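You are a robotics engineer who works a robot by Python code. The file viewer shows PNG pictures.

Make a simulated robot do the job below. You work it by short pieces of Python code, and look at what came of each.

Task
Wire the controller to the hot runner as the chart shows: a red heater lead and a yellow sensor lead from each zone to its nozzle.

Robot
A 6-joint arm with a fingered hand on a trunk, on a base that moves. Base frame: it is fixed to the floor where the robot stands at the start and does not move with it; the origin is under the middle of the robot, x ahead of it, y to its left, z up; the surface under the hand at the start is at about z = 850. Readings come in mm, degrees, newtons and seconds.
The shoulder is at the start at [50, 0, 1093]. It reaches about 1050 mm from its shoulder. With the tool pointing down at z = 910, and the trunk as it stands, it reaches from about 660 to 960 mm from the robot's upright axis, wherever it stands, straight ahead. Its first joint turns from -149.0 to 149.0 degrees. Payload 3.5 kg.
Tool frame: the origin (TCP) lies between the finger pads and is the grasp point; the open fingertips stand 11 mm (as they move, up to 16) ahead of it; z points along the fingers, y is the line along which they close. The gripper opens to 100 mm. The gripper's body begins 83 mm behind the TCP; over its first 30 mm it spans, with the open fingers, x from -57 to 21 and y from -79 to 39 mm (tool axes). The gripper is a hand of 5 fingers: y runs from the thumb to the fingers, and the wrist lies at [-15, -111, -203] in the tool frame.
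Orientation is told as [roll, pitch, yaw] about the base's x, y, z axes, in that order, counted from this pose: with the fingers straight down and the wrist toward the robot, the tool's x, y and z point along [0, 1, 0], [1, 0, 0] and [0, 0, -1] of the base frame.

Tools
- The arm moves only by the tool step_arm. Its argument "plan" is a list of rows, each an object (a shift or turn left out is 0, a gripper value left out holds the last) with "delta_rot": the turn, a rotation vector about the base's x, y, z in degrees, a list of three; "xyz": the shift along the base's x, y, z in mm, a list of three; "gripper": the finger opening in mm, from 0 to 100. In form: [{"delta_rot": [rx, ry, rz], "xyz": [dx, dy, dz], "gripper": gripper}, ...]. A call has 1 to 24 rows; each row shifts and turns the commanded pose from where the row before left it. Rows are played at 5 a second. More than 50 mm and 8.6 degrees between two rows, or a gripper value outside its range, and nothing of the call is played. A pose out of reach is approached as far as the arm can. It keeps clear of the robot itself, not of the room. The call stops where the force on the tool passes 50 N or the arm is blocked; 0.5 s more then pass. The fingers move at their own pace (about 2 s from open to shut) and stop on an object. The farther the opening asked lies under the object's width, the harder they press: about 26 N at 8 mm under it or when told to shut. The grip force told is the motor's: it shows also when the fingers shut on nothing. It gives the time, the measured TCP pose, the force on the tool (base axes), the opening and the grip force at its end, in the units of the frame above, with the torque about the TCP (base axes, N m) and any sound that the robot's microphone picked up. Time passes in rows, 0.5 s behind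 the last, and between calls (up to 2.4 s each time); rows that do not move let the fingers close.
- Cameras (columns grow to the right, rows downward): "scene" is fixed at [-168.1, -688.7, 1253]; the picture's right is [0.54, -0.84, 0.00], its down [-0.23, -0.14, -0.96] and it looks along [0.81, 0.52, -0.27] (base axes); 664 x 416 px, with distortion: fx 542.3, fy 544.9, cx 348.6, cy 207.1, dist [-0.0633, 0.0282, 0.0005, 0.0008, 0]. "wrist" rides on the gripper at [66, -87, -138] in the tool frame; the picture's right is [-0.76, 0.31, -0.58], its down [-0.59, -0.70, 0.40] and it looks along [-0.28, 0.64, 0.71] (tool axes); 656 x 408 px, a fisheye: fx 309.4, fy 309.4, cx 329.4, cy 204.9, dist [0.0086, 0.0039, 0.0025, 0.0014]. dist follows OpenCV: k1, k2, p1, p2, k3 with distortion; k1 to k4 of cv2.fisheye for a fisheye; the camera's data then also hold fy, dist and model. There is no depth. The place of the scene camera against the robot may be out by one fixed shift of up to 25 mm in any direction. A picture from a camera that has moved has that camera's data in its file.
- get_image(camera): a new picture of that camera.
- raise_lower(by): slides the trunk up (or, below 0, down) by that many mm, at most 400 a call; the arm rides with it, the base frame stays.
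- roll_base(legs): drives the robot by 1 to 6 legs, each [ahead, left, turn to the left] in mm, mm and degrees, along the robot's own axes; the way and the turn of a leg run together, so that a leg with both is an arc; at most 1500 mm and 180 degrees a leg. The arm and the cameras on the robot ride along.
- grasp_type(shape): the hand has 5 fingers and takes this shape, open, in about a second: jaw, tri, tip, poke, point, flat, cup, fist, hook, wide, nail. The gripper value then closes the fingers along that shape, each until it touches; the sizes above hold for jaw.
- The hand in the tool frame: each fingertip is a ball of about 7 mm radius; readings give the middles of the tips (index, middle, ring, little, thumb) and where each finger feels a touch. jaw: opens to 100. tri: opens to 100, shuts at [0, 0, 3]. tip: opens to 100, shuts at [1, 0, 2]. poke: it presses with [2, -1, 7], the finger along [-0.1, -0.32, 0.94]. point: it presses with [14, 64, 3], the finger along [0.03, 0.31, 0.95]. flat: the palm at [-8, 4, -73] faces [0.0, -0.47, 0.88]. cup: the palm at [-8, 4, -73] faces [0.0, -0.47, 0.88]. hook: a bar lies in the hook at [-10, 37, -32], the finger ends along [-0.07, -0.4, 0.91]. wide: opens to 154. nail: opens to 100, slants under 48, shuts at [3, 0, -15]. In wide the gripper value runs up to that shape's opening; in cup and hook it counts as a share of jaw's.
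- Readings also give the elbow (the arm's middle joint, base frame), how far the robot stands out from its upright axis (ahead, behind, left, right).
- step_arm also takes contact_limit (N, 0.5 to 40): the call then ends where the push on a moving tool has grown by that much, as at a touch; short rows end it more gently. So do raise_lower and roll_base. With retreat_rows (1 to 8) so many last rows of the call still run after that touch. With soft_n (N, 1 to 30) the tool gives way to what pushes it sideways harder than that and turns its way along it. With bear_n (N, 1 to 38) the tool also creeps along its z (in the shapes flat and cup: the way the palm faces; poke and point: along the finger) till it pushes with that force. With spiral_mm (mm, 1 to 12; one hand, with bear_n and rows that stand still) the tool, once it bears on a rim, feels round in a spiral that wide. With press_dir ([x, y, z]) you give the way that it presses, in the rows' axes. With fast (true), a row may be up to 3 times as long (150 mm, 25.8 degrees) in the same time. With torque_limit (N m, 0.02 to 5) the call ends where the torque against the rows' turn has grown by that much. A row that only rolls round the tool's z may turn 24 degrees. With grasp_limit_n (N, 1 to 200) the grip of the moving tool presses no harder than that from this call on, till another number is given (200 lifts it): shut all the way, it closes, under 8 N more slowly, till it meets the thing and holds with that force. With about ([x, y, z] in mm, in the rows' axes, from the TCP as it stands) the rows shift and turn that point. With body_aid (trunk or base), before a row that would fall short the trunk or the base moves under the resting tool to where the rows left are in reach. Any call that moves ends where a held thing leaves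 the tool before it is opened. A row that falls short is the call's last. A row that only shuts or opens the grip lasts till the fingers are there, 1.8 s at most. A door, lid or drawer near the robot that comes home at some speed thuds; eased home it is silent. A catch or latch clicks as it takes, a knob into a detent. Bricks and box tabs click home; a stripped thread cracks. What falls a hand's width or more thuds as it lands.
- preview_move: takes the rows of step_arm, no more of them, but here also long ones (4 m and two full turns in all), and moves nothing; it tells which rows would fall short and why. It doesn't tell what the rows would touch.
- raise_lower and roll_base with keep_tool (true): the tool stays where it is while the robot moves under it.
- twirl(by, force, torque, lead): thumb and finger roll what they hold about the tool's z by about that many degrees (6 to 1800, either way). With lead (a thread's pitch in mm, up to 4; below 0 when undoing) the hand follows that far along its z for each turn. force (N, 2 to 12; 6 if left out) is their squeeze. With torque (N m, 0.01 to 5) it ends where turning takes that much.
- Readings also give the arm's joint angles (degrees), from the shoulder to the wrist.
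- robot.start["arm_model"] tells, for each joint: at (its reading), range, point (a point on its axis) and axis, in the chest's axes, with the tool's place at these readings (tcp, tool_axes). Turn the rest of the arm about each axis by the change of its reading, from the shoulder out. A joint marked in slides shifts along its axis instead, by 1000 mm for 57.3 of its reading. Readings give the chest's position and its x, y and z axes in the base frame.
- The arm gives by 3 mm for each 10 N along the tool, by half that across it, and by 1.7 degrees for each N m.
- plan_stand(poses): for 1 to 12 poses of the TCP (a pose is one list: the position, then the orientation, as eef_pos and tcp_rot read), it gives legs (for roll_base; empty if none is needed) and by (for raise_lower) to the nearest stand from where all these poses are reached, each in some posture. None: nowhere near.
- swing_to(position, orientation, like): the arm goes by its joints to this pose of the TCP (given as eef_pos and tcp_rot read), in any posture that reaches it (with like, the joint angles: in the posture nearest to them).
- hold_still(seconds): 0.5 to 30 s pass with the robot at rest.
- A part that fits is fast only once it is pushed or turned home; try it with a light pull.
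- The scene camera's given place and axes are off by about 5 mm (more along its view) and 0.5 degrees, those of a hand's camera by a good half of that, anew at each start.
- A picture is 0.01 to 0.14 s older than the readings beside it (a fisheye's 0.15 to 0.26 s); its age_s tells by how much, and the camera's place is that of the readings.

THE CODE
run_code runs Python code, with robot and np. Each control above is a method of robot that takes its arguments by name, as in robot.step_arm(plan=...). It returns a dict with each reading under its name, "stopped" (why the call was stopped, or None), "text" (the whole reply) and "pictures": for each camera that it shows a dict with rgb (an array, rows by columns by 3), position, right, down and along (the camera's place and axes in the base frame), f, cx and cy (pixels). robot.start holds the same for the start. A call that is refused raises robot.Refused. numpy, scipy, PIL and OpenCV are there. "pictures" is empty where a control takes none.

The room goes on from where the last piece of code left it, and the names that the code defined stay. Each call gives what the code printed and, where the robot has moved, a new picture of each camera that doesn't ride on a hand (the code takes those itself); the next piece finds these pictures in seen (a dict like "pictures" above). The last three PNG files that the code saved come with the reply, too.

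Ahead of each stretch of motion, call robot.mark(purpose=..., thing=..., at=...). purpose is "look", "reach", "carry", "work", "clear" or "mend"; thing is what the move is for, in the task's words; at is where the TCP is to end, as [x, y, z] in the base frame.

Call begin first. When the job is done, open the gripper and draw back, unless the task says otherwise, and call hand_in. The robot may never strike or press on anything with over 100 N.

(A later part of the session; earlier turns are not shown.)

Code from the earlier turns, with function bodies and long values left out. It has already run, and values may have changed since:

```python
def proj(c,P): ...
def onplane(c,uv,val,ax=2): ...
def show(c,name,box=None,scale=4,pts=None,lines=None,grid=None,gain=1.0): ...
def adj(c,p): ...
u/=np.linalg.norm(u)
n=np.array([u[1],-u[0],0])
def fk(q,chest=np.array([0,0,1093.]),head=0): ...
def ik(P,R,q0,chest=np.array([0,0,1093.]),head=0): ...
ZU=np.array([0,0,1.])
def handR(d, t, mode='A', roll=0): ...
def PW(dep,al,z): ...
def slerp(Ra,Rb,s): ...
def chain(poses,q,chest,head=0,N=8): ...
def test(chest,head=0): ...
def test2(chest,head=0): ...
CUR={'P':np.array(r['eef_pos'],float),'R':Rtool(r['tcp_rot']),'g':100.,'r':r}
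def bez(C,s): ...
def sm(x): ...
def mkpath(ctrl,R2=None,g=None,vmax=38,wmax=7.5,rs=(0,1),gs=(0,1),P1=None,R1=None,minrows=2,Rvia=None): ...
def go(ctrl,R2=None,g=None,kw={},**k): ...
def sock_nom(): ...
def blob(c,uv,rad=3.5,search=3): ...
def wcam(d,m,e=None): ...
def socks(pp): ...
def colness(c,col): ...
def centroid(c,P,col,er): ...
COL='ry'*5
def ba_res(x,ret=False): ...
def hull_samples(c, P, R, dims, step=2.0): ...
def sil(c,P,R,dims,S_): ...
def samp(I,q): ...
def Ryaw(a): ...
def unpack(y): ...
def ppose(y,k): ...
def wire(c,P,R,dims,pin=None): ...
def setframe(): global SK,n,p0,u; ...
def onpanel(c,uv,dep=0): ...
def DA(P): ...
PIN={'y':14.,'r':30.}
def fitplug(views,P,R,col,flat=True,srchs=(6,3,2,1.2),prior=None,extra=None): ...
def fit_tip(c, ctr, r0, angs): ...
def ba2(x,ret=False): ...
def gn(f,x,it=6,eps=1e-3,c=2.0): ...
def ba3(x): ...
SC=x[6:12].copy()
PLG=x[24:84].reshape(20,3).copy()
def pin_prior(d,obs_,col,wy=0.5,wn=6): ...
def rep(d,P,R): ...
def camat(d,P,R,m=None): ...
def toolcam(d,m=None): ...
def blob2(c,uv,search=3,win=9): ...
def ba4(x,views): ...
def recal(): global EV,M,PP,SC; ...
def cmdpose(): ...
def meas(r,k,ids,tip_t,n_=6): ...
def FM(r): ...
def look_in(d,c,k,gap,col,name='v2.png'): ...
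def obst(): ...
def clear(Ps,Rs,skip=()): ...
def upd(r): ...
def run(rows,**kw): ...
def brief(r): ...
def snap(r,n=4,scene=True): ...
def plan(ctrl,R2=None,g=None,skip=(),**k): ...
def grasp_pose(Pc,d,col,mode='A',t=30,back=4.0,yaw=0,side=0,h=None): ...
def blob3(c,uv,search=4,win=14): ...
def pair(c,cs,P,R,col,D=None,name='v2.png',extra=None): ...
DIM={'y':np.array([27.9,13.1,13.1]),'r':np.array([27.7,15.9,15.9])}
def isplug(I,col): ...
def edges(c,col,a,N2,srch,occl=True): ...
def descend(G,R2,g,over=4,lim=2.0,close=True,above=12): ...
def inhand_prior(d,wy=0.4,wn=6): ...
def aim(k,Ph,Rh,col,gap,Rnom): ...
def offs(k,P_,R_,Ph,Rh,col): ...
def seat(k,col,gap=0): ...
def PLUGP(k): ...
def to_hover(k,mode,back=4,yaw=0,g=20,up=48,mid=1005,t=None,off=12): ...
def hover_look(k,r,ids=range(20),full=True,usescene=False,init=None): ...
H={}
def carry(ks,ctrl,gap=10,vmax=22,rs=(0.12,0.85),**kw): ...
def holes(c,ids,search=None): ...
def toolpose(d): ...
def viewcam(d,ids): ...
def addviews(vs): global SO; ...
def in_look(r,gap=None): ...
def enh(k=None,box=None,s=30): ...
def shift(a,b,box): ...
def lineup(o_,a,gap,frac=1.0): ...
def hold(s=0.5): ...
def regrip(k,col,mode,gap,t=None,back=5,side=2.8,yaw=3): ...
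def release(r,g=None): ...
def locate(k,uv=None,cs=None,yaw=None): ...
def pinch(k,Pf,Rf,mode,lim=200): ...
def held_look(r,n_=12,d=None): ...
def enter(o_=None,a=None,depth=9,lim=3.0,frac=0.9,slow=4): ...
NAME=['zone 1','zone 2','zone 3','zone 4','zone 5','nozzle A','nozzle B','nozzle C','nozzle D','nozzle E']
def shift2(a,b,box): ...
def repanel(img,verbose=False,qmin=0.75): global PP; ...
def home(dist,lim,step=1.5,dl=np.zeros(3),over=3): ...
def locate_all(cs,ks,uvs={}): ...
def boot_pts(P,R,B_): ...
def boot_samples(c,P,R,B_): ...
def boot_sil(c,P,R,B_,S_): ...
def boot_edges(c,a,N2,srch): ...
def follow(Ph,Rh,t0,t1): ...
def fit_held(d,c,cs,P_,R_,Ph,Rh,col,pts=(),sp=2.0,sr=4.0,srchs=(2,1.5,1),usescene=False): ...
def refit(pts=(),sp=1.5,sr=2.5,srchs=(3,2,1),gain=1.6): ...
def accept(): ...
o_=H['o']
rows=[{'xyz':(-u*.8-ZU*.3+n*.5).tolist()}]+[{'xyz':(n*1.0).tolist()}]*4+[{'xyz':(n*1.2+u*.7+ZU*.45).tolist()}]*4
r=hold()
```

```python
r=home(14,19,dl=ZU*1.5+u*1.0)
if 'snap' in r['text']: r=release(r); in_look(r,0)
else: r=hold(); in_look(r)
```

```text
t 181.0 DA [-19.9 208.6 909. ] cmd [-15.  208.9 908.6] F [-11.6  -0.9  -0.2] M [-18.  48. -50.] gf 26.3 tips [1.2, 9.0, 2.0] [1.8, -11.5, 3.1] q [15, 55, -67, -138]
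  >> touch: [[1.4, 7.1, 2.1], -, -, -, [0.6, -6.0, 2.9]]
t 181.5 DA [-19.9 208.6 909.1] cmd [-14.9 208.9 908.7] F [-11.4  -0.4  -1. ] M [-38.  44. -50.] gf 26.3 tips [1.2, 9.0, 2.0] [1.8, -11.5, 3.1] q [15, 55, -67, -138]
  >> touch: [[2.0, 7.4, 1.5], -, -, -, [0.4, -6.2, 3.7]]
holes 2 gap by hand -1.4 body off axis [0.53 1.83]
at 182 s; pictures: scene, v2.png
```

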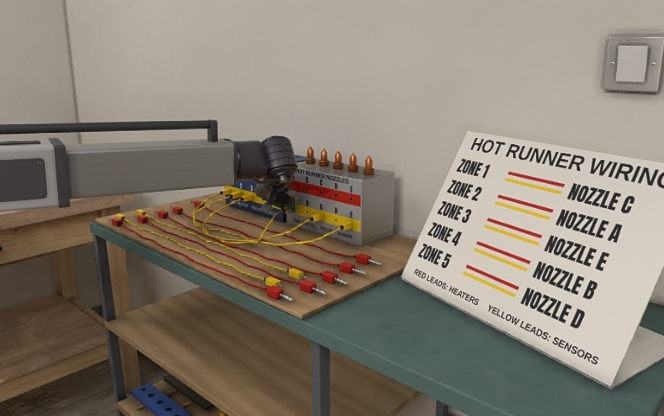

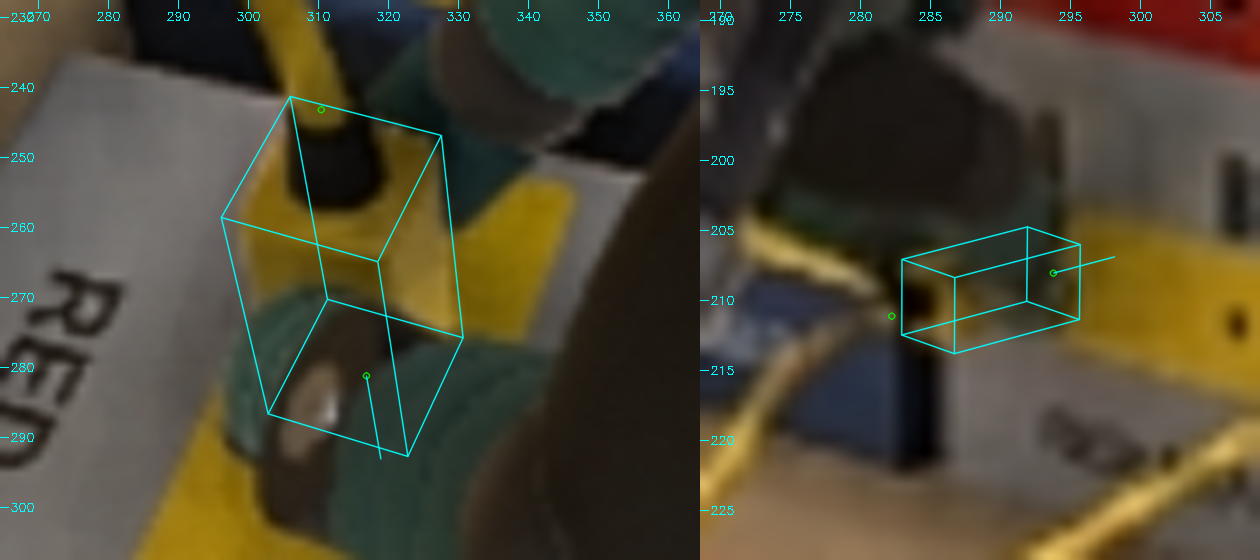

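```python
r=home(5,12,step=1.25,dl=-ZU*.6)
if 'snap' in r['text']: r=release(r); in_look(r,0)
else: r=hold(); in_look(r,0)
```

```text
t 182.8 DA [-16.4 208.8 909.8] cmd [-10.1 208.8 907.8] F [-17.9  -1.4  -1.2] M [ 5. 31. 30.] gf 25.8 tips [1.1, 10.6, 3.2] [2.9, -10.3, 2.1] q [15, 55, -67, -138]
  >> touch: [[2.0, 7.6, 3.2], -, -, -, [3.0, -4.7, 2.4]]
  >> heard: snap
t 184.9 DA [-20.1 207.7 909.1] cmd [-20.4 208.  907.4] F [ 0.7 -1.   0.5] M [ 8. 12. 20.] gf 0.1 tips [-0.5, 18.9, 3.6] [0.7, -20.0, 2.5] q [14, 55, -66, -139]
holes 2 gap by hand -1.2 body off axis [-0.64  0.84]
at 185 s; pictures: scene, v2.png
```

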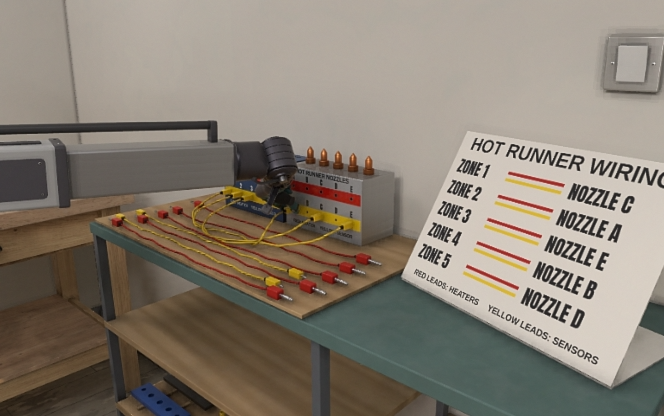

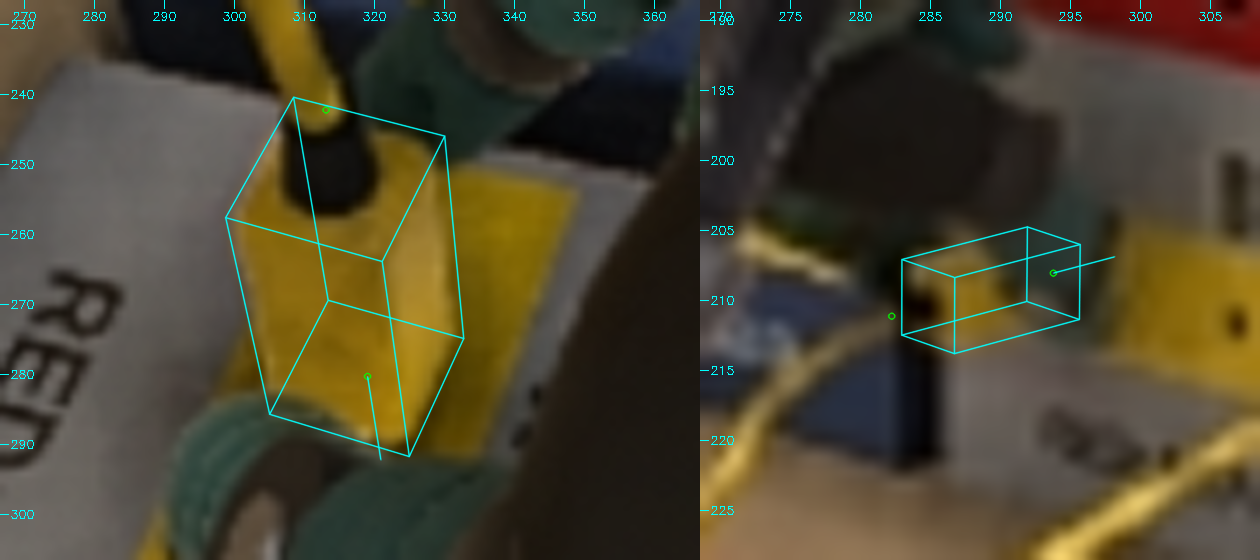

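```python
rows,G=to_hover(3,'A',back=22,g=21,up=45,off=10)
robot.mark(purpose='reach',thing='fourth yellow sensor lead, left plug',at=(G+u*17).tolist())
r=run(rows+[{}]); d,c,cs,Pf,Rf=hover_look(3,r); repanel(d['s']['rgb'])
show(cs,'v3.png',(100,180,400,320),4,gain=1.15)
```

```text
18 rows; every row is in reach {'p15': (3.4, 0, 1)} hover [-215.29  548.82  916.57]
t 189.5 DA [-215.6  548.8  916.9] cmd [-214.8  548.7  917.1] F [-0.5  0.4  1.4] M [ 13. -18.  30.] gf 0.0 tips [0.3, 18.4, 2.8] [0.1, -18.9, 3.5] q [5, 16, -46, 21]
plug [-203.77  572.37  865.35] moved [ 1.43 -0.27  0.46] cost 2.5 32
board moved n,u,yaw [ 1.07  0.   -0.11] 7 patches, cost 12.9
at 190 s; pictures: scene, v1.png, v3.png
```

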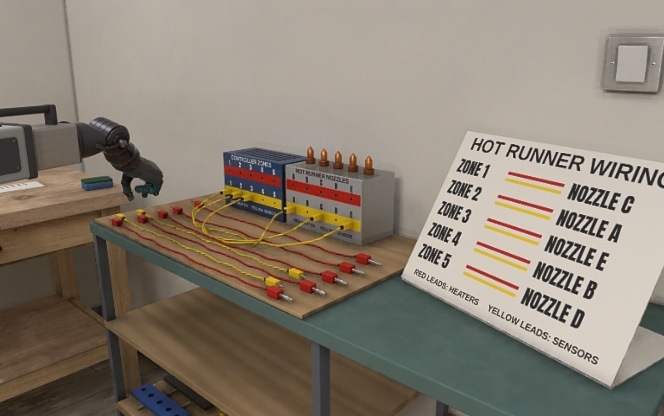

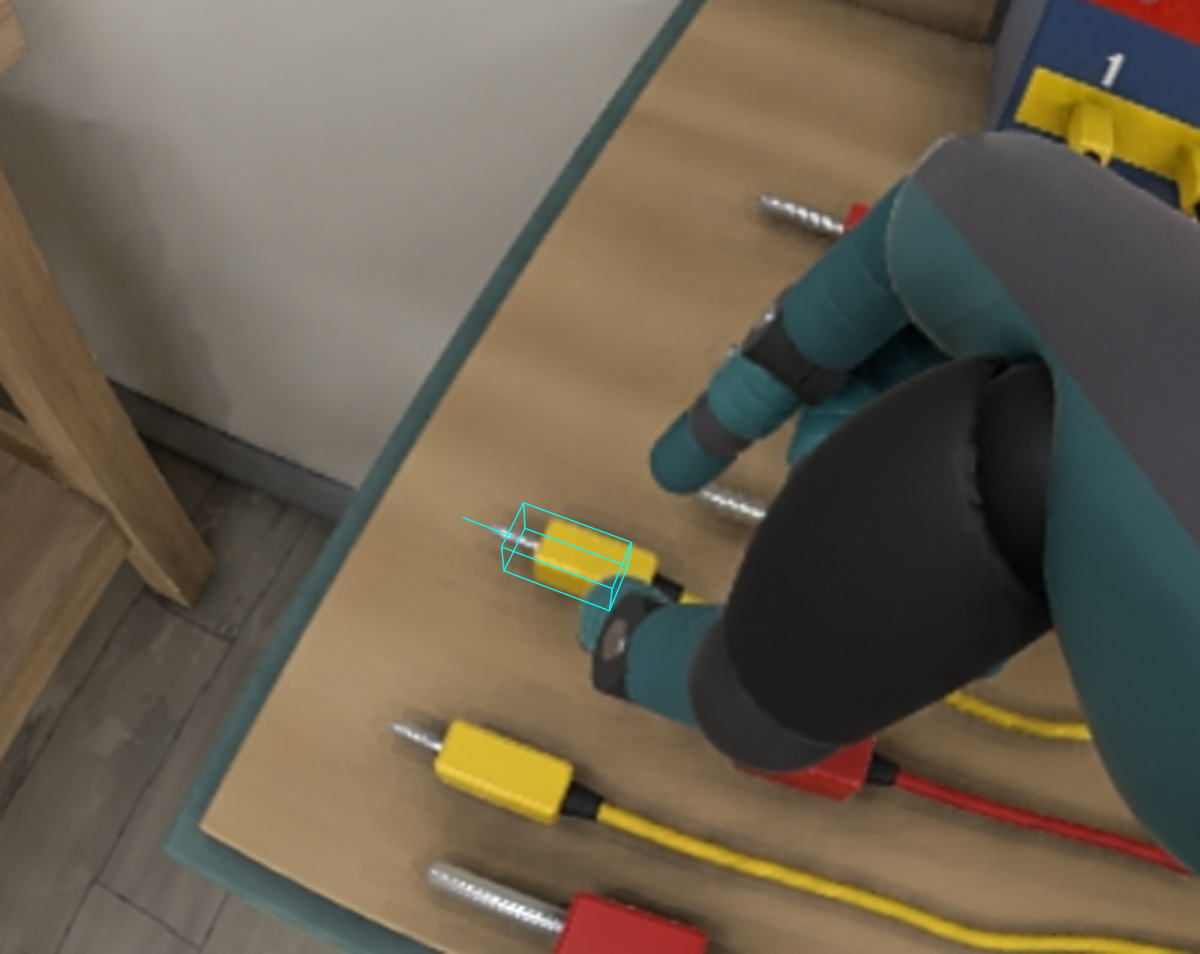

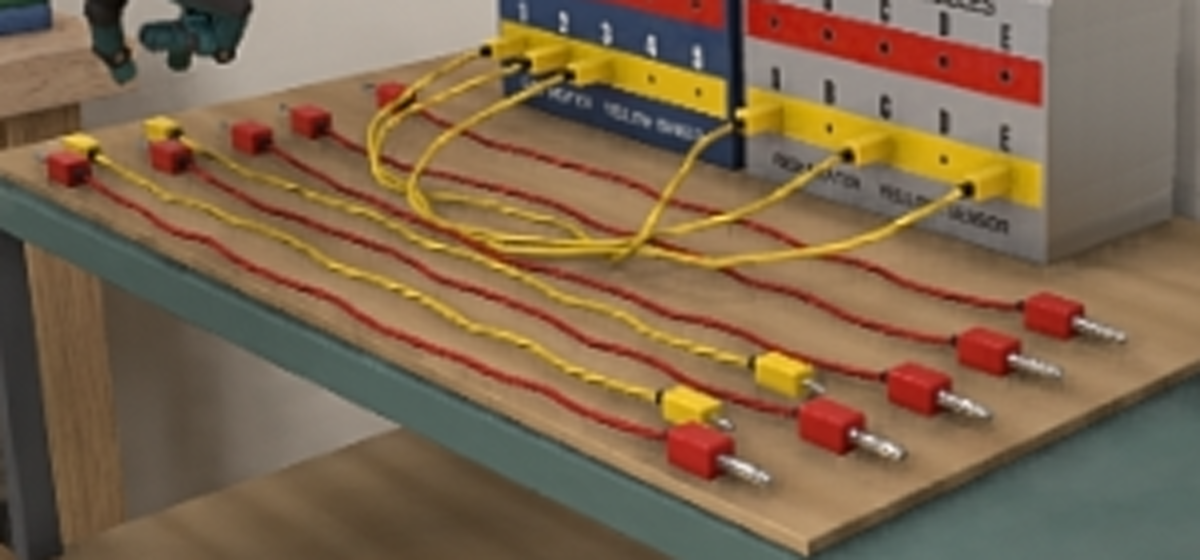

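```python
def refit_mat(k,c,cams,uv,s_,R=None):
    col=COL[k%10]; P,R0_=PLUGP(k); R=R0_ if R is None else R; P=onplane(c,uv,P[2])[0]-R[:,0]*s_
    Pf,Rf,D,s=fitplug(cams,P,R,col,srchs=(3,2,1.2)); print('plug',DA(Pf),'moved',s.x,'cost',round(s.cost,1),len(s.fun)); return Pf,Rf
Pf,Rf=refit_mat(3,c,[c],(265.5,266.2),28)
q=proj(c,Pf)[0]; show(c,'v3.png',(q[0]-50,q[1]-30,q[0]+50,q[1]+30),5,lines=wire(c,Pf,Rf,DIM['y'],14))
assert abs(DA(Pf)[1]-564)<4
G,R_g=grasp_pose(Pf,Rf[:,0],'y','A',30,back=5,side=1.5,h=9.5)
r=descend(G,R_g,None,close=False)
d=pinch(3,Pf,Rf,'A')
rows,tgt=carry(14,[PW(-235,440,960),PW(-190,285,965)],gap=7,vmax=26)
robot.mark(purpose='carry',thing='fourth yellow sensor lead, left plug to zone 5',at=tgt.tolist())
r=run(rows+[{}]); held_look(r,20); refit()
```

```text
plug [-203.83  564.94  865.35] moved [0.34 2.23 0.72] cost 1.8 43
{'mat': (14.3, 7, 10)}
t 192.7 DA [-205.4  559.1  871.9] cmd [-205.6  558.4  871.3] F [-0.8 -0.5  0.9] M [-28.  46.  10.] gf 0.1 tips [0.3, 18.4, 2.8] [0.1, -18.9, 3.5] q [6, 18, -42, 19]
  >> stopped in row 11: the force on the tool changed by as much as was asked; the commanded pose now lies on the r
vs G [-0.38  0.05  0.24]
t 194.2 DA [-205.4  559.1  871.8] cmd [-204.9  558.2  871. ] F [-0.1 -0.1  0.4] M [ 43. -13.  10.] gf 12.5 tips [1.3, 12.4, 3.2] [-0.2, -9.4, 1.9] q [6, 18, -42, 19]
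  >> touch: [[1.3, 9.7, 3.4], -, -, -, [0.1, -4.1, 3.7]]
plug in tool [2.92 1.81 7.06] pitch up 29.8 yaw vs n 7.1 roll 1.3
  cost 2.0 edges 32 0 ptres [] step [ 0.2  0.  -1.4  1.3  0.3 -1.9]
19 rows; every row is in reach {'mat': (14.2, 0, 10)}
t 198.4 DA [-41.4 281.3 909.6] cmd [-41.3 282.1 908.4] F [ 0.1  0.5 -0.2] M [-21.   6.  40.] gf 12.2 tips [1.3, 12.4, 3.2] [0.6, -9.0, 2.7] q [14, -44, -74, 120]
  >> touch: [[1.4, 9.4, 3.4], -, -, -, [0.7, -3.8, 3.1]]
holes [(2, [-0.3, -0.3]), (3, [0.0, 0.4]), (4, [0.4, 0.4]), (5, [0.1, -0.0]), (6, [-0.1, -0.0]), (13, [-0.0, -0.1]), (14, [0.0, -0.0]), (16, [-0.2, -0.3])] true-cmd [-0.15 -1.2   0.52]
plug in tool [3.92 1.73 8.89] pitch up -0.8 yaw vs n 3.4 roll 1.1
  cost 10.9 edges 33 0 ptres [] step [ 1.3  0.2 -0.9 -1.3  1.   6. ]
tip-hole [-5.84  0.8  -0.85] axis yaw/pitch [ 3.37 -0.76]
  scene tip [272.33 203.37] wrist tip [262.7  250.62]
at 198 s; pictures: scene, v3.png, v2.png
```

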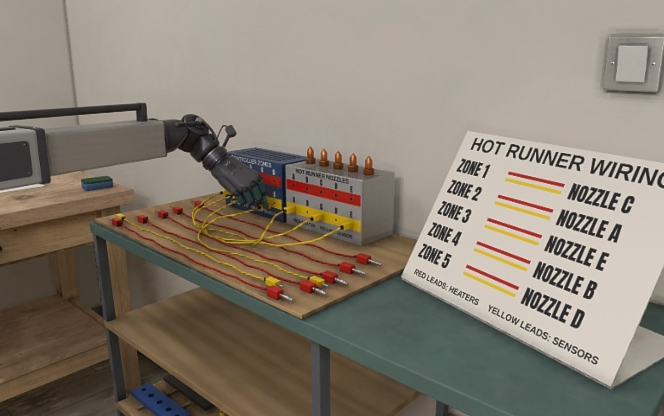

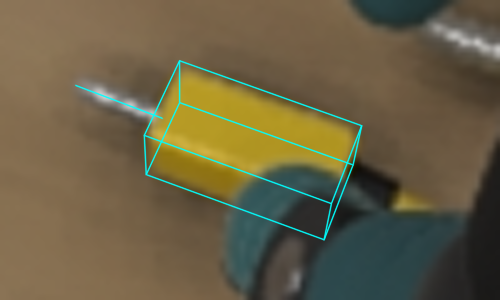

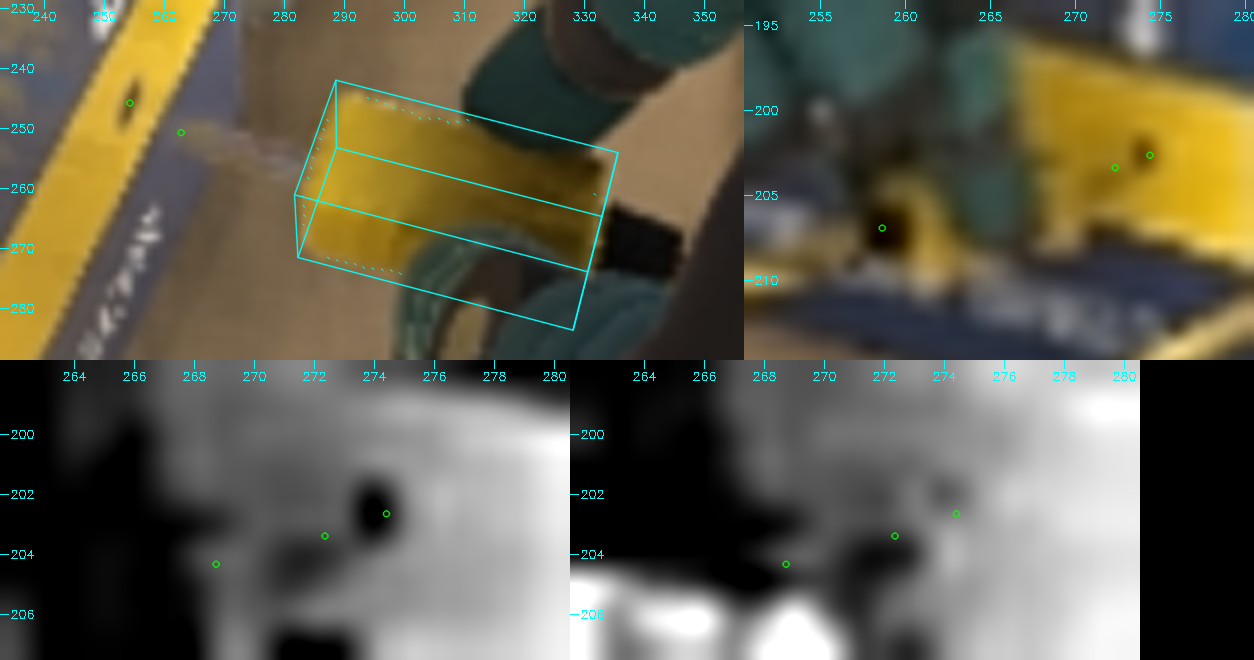

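```python
def enter2(o_=None,a=None,depth=8.5,lim=4.0,catch=3.0,straight=0.9):
    o_=H['o'] if o_ is None else np.array(o_,float); a=H['a'] if a is None else a; col=H['col']; accept()
    robot.mark(purpose='work',thing=('yellow sensor' if col=='y' else 'red heater')+' plug into '+NAME[H['k']%10],at=(CUR['P']+n*(-o_[0]+PIN[col])).tolist())
    g1=min(-o_[0],2.5); dl=-u*o_[1]-ZU*o_[2]+n*(-o_[0]-g1); k=max(1,int(np.ceil(np.linalg.norm(dl)/4)))
    rows=[{'xyz':(dl/k).tolist()}]*k; k=int(np.ceil((g1+catch)/1.1)); rows+=[{'xyz':(n*(g1+catch)/k).tolist()}]*k
    Lg=PIN[col]+DIM[col][0]/2+4-catch; sh=(u*(a@u)+ZU*a[2])*Lg*straight; k=int(np.ceil((depth-catch)/(1.4 if col=='y' else 2.5)))
    rows+=[{'xyz':(n*(depth-catch)/k+(sh/min(k,3) if i<3 else 0)).tolist()} for i in range(k)]
    return run(rows,contact_limit=lim)
r=enter2([-5.8,0.6,-1.2]); r=hold(); in_look(r)
```

```text
t 201.1 DA [-29.5 282.1 909.8] cmd [-30.1 283.  909.6] F [0.7 1.1 0.1] M [ 45. -23.  40.] gf 23.3 tips [1.5, 12.0, 3.3] [0.9, -10.3, 3.6] q [15, -44, -74, 120]
  >> touch: [[1.2, 8.6, 3.2], -, -, -, [0.8, -4.8, 2.9]]
  >> stopped in row 10: the force on the tool changed by as much as was asked; the commanded pose now lies on the r
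t 201.6 DA [-29.8 282.3 909.7] cmd [-29.9 282.8 909.7] F [ 0.8  1.  -0. ] M [ -8. -12.  30.] gf 11.5 tips [1.5, 12.0, 3.3] [0.9, -10.3, 3.6] q [15, -44, -74, 120]
  >> touch: [[1.1, 7.4, 3.6], -, -, -, [1.7, -5.5, 2.7]]
holes 6 gap by hand 6.4 body off axis [-0.41 -0.71]
at 202 s; pictures: scene, v2.png
```

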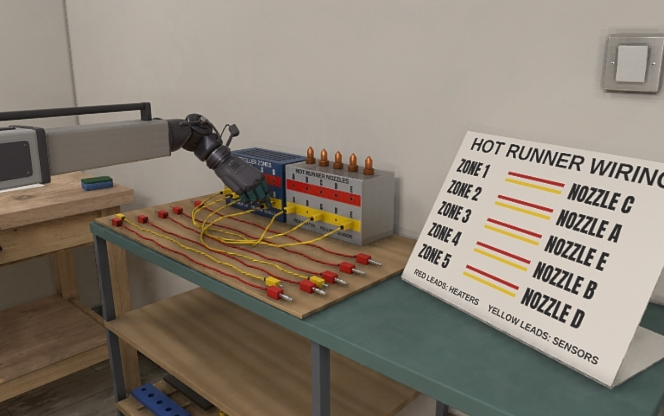

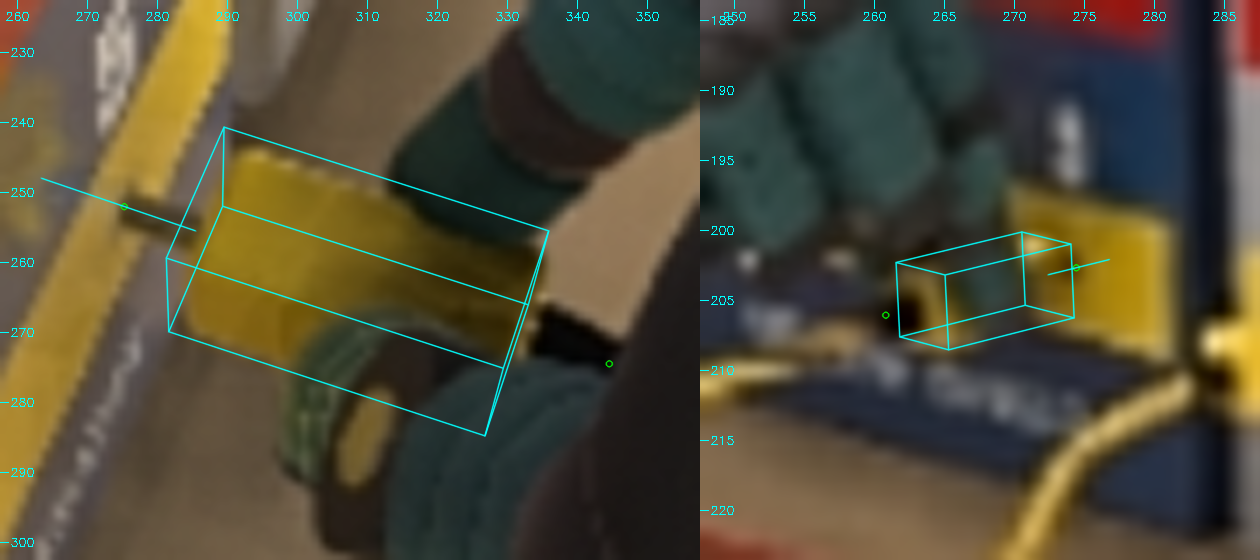

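```python
r=home(16,19,dl=u*2.8-ZU*0.5,over=4)
if 'snap' in r['text']:
    r=release(r); in_look(r,0); cs=H['cs']; show(cs,'v1.png',(250,240,390,310),8,grid=10)
else: r=hold(); in_look(r)
```

```text
t 204.1 DA [-18.5 284.5 911.7] cmd [-14.5 285.8 909. ] F [-16.5  -1.9  -1.1] M [ -23.   16. -100.] gf 26.1 tips [1.6, 13.5, 3.0] [-1.2, -8.3, 2.3] q [15, -44, -75, 120]
  >> touch: [[0.8, 10.2, 3.4], -, -, -, [-1.4, -3.5, 2.1]]
  >> heard: snap
t 206.4 DA [-22.6 282.5 909.6] cmd [-23.5 282.3 909.3] F [ 0.7  0.8 -0.7] M [49.  8. 10.] gf 0.1 tips [-0.7, 19.6, 3.8] [-0.5, -19.9, 3.1] q [15, -44, -74, 120]
holes 6 gap by hand 0.3 body off axis [-0.95 -0.41]
at 206 s; pictures: scene, v2.png, v1.png
```

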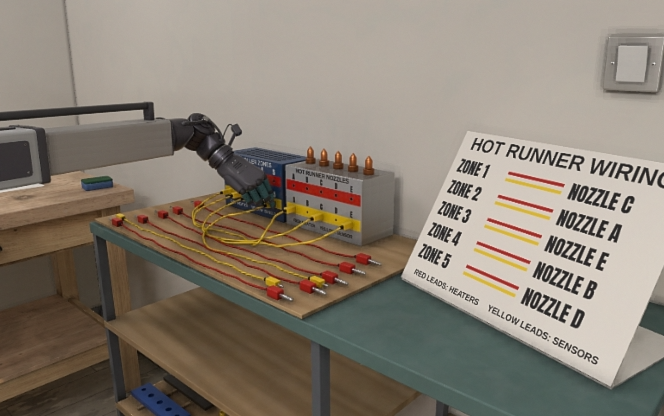

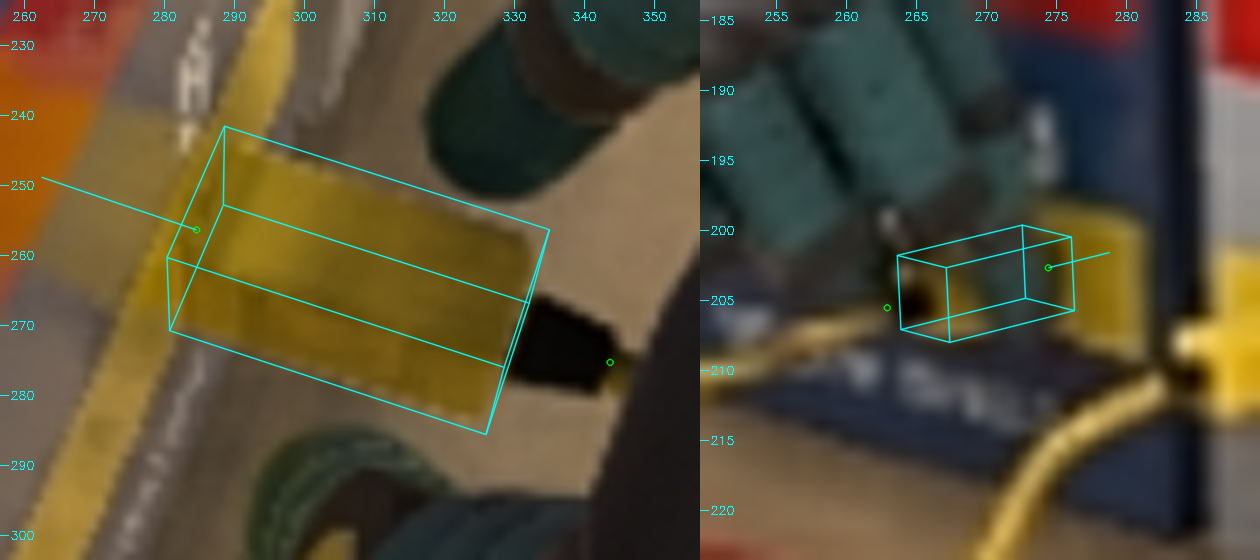

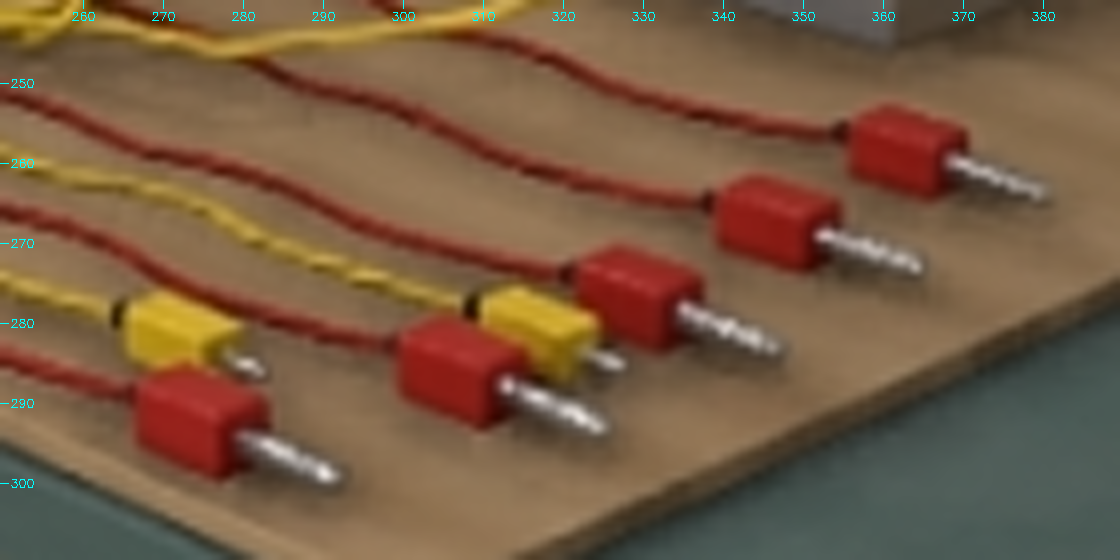

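```python
locate(13,(317,281.3),cs); locate(12,None,cs); locate(14,None,cs)
rows,G=to_hover(13,'B',back=15,g=15,up=45,off=5)
robot.mark(purpose='reach',thing='yellow sensor lead of zone 5, right plug',at=G.tolist())
r=run(rows+[{}]); d,c,cs,Pf,Rf=hover_look(13,r,usescene=True); print(np.degrees(np.arctan2(Rf[1,0],Rf[0,0])))
for k in(12,14):
    P,R,D,s=fitplug([c,cs],*PLUGP(k),'r'); PLG[k]=[P[0],P[1],np.degrees(np.arctan2(R[1,0],R[0,0]))]; print(k,DA(P),PLG[k,2])
```

```text
13 [-196.77  -66.85  865.35] yaw -110.8 14 4.9
12 [-230.47  -77.05  866.75] yaw -97.2 24 5.4
14 [-175.39  -76.51  866.75] yaw -99.9 23 8.1
17 rows; every row is in reach {'p14': (6.7, 0, 1)} hover [-198.36  -48.95  916.06]
t 211.0 DA [-197.6  -48.6  914.1] cmd [-198.4  -49.4  915.9] F [-1.1  0.5  0.3] M [ -8. -12. -30.] gf 0.1 tips [1.4, 14.5, 3.3] [-0.3, -14.7, 1.2] q [7, -44, -49, -2]
plug [-202.38  -74.23  865.35] moved [-6.77 -6.32  7.73] cost 21.3 59
-103.10702043061629
12 [-230.07  -80.    866.75] -99.11216380755788
14 [-175.22  -78.88  866.75] -100.82058565086707
at 212 s; pictures: scene, v1.png
```

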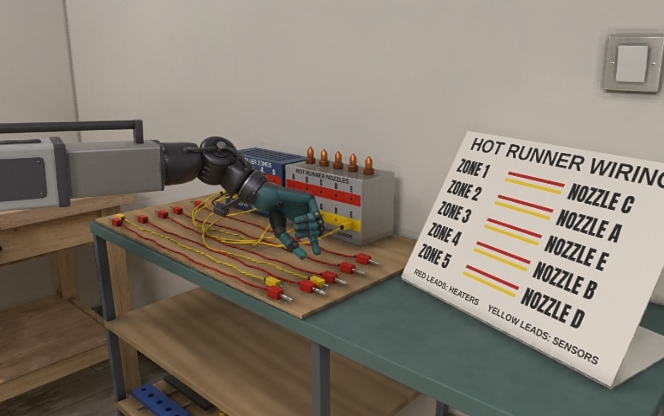

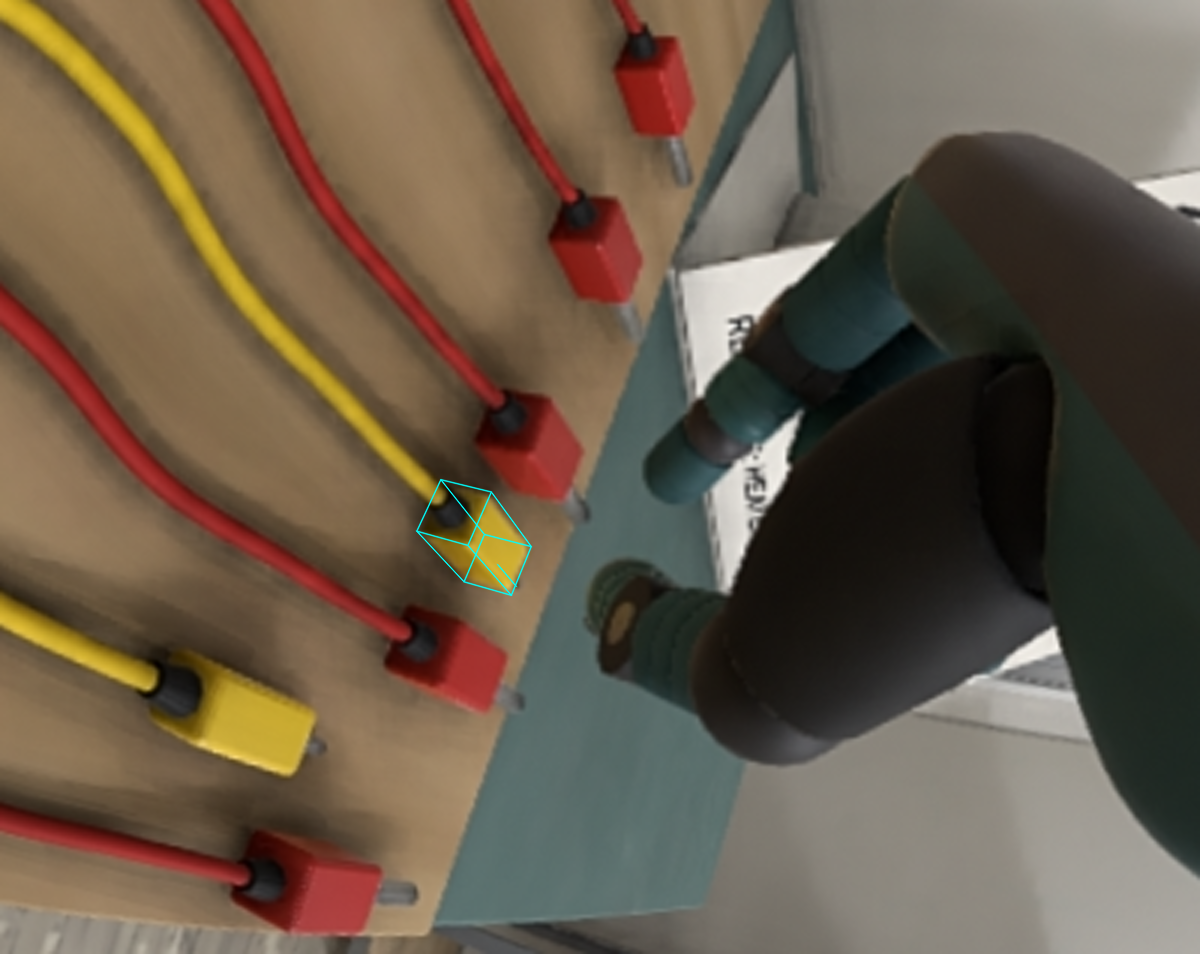

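```python
Pf=Pf+u*1.2; Rf=Ryaw(-101)
Gb,R_g=grasp_pose(Pf,Rf[:,0],'y','B',45,back=21,side=0,h=12.5,yaw=0); G,_=grasp_pose(Pf,Rf[:,0],'y','B',45,back=5.5,side=0,h=10.5,yaw=0)
rows,Ps,Rs=mkpath([Gb+ZU*25,Gb+ZU*2,Gb+(G-Gb)*.15],R_g,None,vmax=8,wmax=2)
rows+=[{'xyz':((G-Ps[-1])/4).tolist()}]*4+[{'xyz':[0,0,-1.5]}]*3
print(clear(Ps+[G],Rs+[R_g]))
r=run(rows,contact_limit=3); print('vs G',DA(CUR['P'])-DA(G)); r=hold()
d=snap(r,n=6); P_,R_=toolpose(d); c=camat(d,P_,R_); cs=adj(d['s'],SC); print(DA(d['tips'][[0,4]]@R_.T+P_)-DA(Pf)); pair(c,cs,Pf,Rf,'y')
```

```text
{'mat': (12.4, 8, 10)}
t 218.4 DA [-201.9  -65.2  869.5] cmd [-202.1  -64.6  869.4] F [-0.9 -0.3  0.3] M [ -2.  10. -10.] gf 25.7 tips [0.6, 12.9, 2.2] [0.1, -7.4, 2.2] q [6, -37, -37, -12]
  >> touch: [[0.3, 9.4, 2.7], -, -, -, [0.2, -4.6, 0.9]]
  >> stopped in row 14: the force on the tool changed by as much as was asked; the commanded pose now lies on the r
vs G [ 0.13  0.64 -2.18]
t 218.9 DA [-202.4  -65.   870. ] cmd [-201.7  -64.8  869.7] F [-0.3  0.3  0.5] M [ 21.  -6. -40.] gf 6.7 tips [1.4, 13.8, 3.0] [-0.1, -9.5, 1.4] q [6, -37, -37, -13]
  >> touch: [[1.2, 9.5, 3.1], -, -, -, [0.2, -4.0, 2.4]]
[[14.3   6.9   1.14]
 [-8.98  7.57  3.38]]
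at 219 s; pictures: scene, v2.png
```

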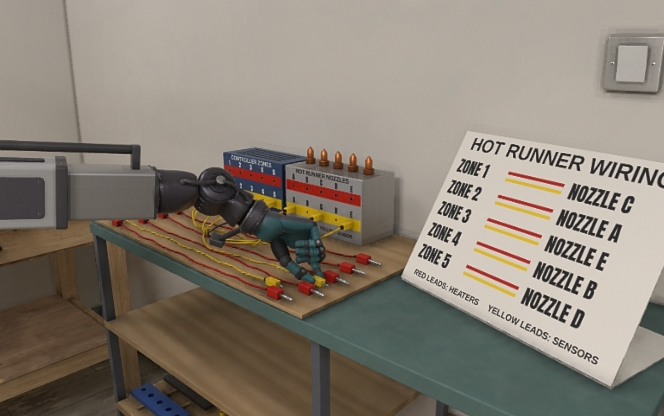

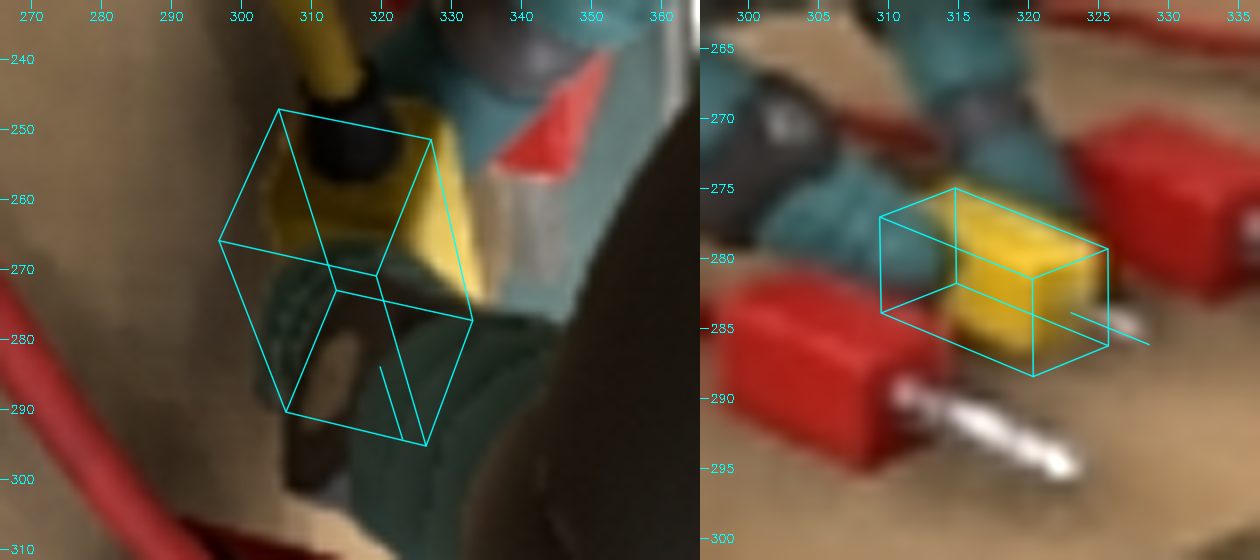

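```python
d=pinch(13,Pf+2.5*u+2.5*n,Ryaw(-100),'B'); H['k']=18
robot.mark(purpose='carry',thing='yellow sensor lead of zone 5, right plug to nozzle D',at=(SK[18]-n*45+[0,0,4]).tolist())
rows=plan([CUR['P']+ZU*50,PW(-195,-10,935)],handR(Ryaw(22)@-u,45,'B'),vmax=22,wmax=6,rs=(0.3,1)); r=run(rows+[{}])
held_look(r); refit(sp=2)
```

```text
t 219.8 DA [-202.4  -65.3  869.6] cmd [-202.5  -65.   869.7] F [-0.   0.1  0.6] M [  5. -30.  10.] gf 11.8 tips [1.4, 13.1, 3.6] [-0.9, -9.8, 1.1] q [6, -37, -37, -13]
  >> touch: [[1.0, 8.0, 2.4], -, -, -, [-0.9, -3.8, 2.1]]
7 rows; every row is in reach {'mat': (10.5, 0, 10)}
t 221.9 DA [-193.8  -10.1  934.1] cmd [-194.8   -9.5  934.2] F [-0.5  0.2  0. ] M [-33.  15.  10.] gf 11.7 tips [1.2, 13.3, 2.9] [-1.2, -9.6, 2.4] q [4, -2, -34, -57]
  >> touch: [[1.0, 7.1, 2.5], -, -, -, [0.4, -5.1, 2.2]]
holes [(7, [-0.0, -0.1]), (8, [0.0, -0.1]), (18, [-0.0, 0.1])] true-cmd [ 0.7  -0.88 -0.36]
plug in tool [-3.46  2.46  8.02] pitch up 2.4 yaw vs n -64.1 roll -3.5
  cost 3.7 edges 11 26 ptres [] step [ 0.5 -2.1  0.9 -3.3  2.5  0.5]
tip-hole [-176.62 -117.09   28.16] axis yaw/pitch [-51.5   2.4]
  scene tip [315.22 238.4 ] wrist tip [328.47 288.72]
at 222 s; pictures: scene, v2.png
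```

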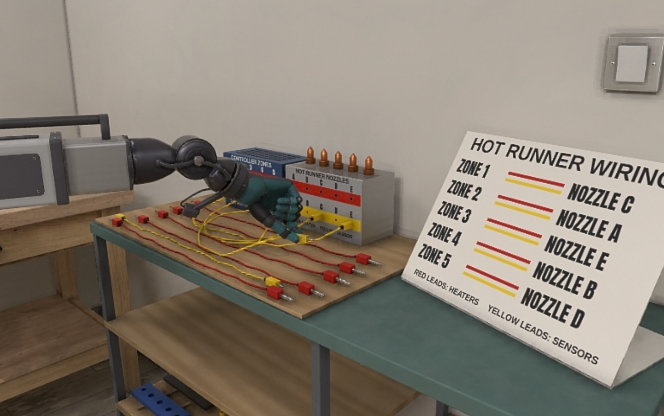

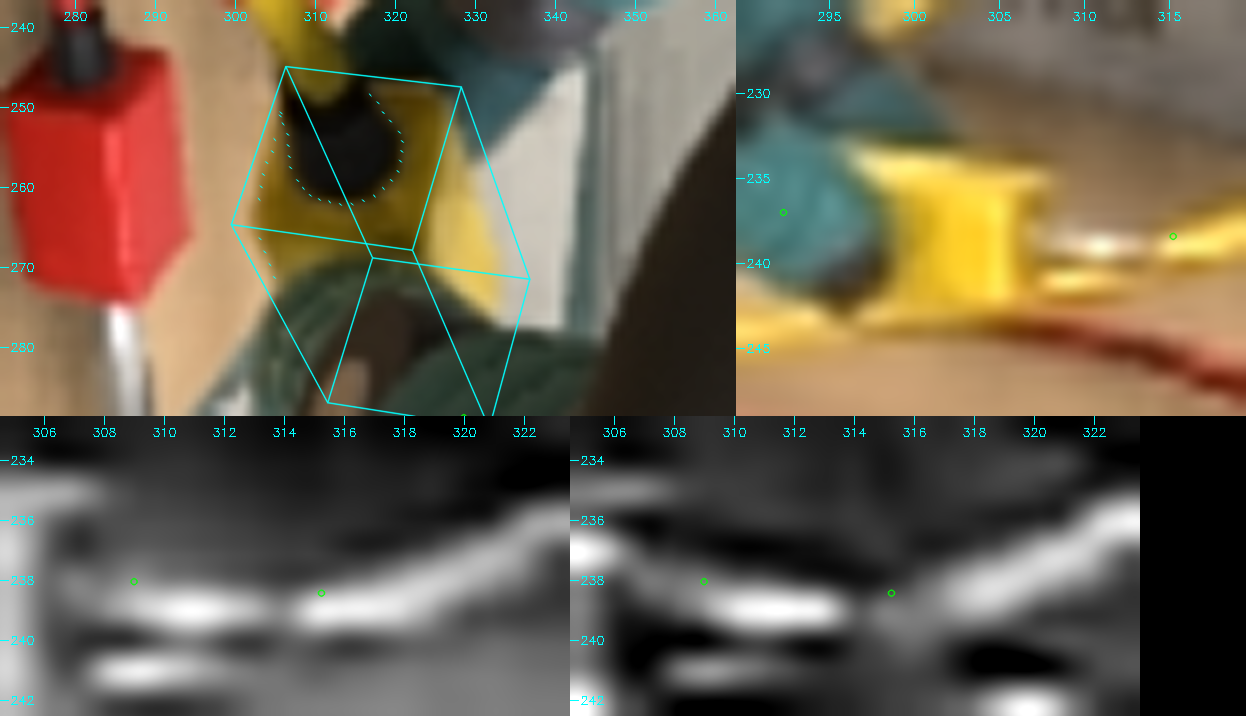

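```python
refit([('s','tip',(314.2,239.2),.4)]); accept()
tgt,RI=aim(18,H['Ph'],H['Rh'],'y',8,handR(n,45,'B'))
rows=plan([PW(-190,60,945),PW(-120,73,930),tgt-n*25,tgt],RI,None,vmax=22,wmax=7,rs=(0,0.8))
print(len(rows), DA(tgt), DA(CUR['P']))
import inspect
```

```text
plug in tool [-3.05  2.1   7.57] pitch up 1.5 yaw vs n -64.1 roll -4.1
  cost 7.0 edges 11 27 ptres [[0.6, -0.5]] step [ 0.  -1.6  0.9 -2.5  3.4  0.5]
tip-hole [-177.19 -116.68   27.73] axis yaw/pitch [-51.54   1.47]
  scene tip [314.84 238.65] wrist tip [327.57 288.62]
13 rows; every row is in reach {'p17': (16.6, 13, 0), 'p19': (10.9, 13, 1)}
13 [-43.51  73.41 907.05] [-194.79   -9.49  934.24]
at 222 s; pictures: scene, v2.png
```

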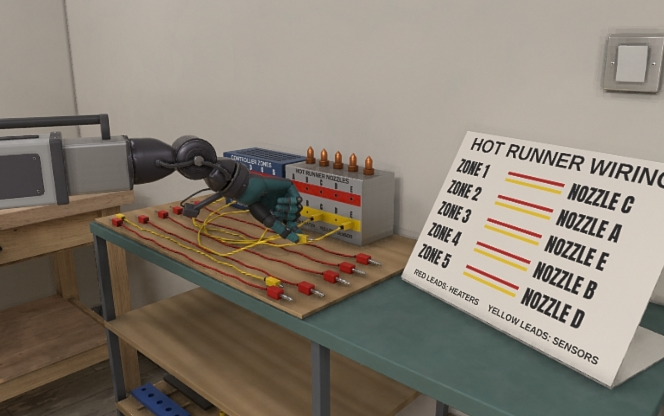

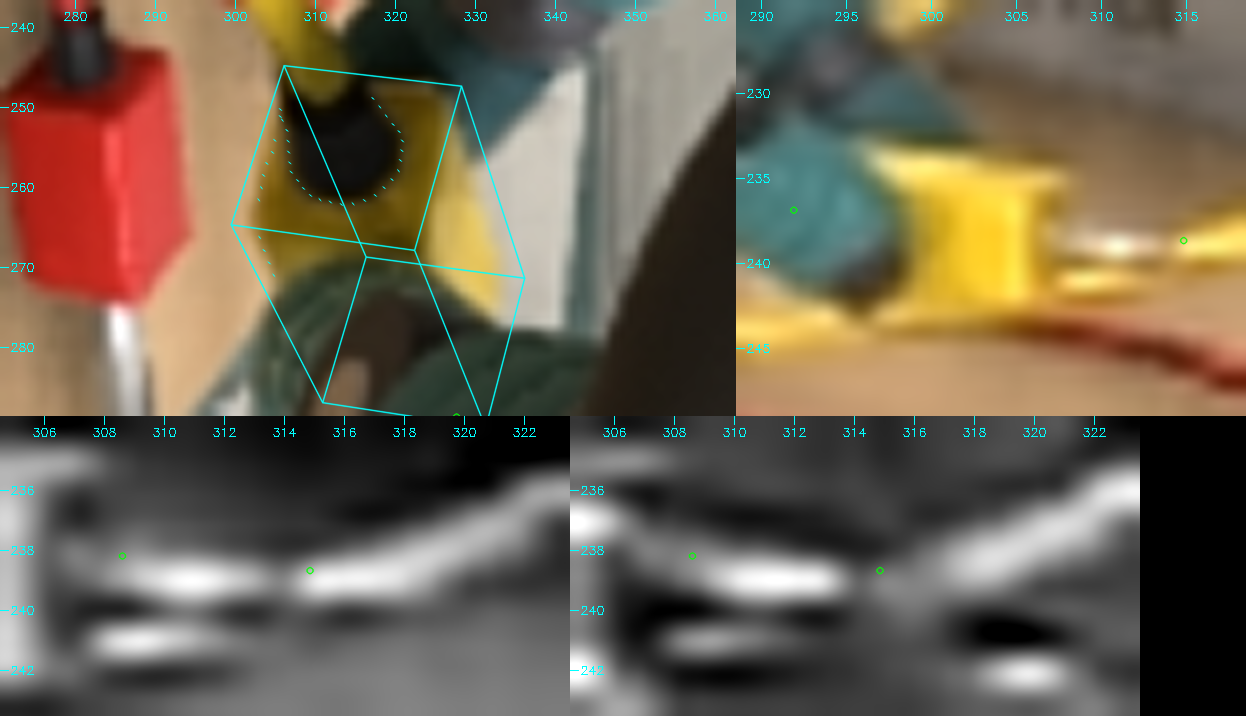

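```python
robot.mark(purpose='carry',thing='yellow sensor plug to nozzle D',at=tgt.tolist())
r=run(rows+[{}]); held_look(r,20); refit()
```

```text
t 225.3 DA [-44.5  72.1 905.8] cmd [-43.5  73.1 907.3] F [-0.5 -0.3  0.1] M [-13.  18.   0.] gf 11.7 tips [1.0, 11.8, 3.3] [2.3, -10.6, 2.7] q [15, 52, -70, -135]
  >> touch: [[0.8, 7.9, 3.1], -, -, -, [1.0, -5.0, 3.1]]
holes [(3, [-0.2, -0.0]), (4, [-0.1, -0.3]), (9, [0.0, 0.1]), (13, [0.7, 0.1])] true-cmd [ 0.12 -0.57 -1.03]
plug in tool [-0.62  0.69  6.4 ] pitch up -3.3 yaw vs n -8.8 roll -2.4
  cost 4.2 edges 1 20 ptres [] step [-1.4  0.9  0.6  2.6  2.5 -1.9]
tip-hole [-10.9   -6.37  -3.18] axis yaw/pitch [-8.71 -3.27]
  scene tip [334.12 222.61] wrist tip [320.69 293.23]
at 225 s; pictures: scene, v2.png
```

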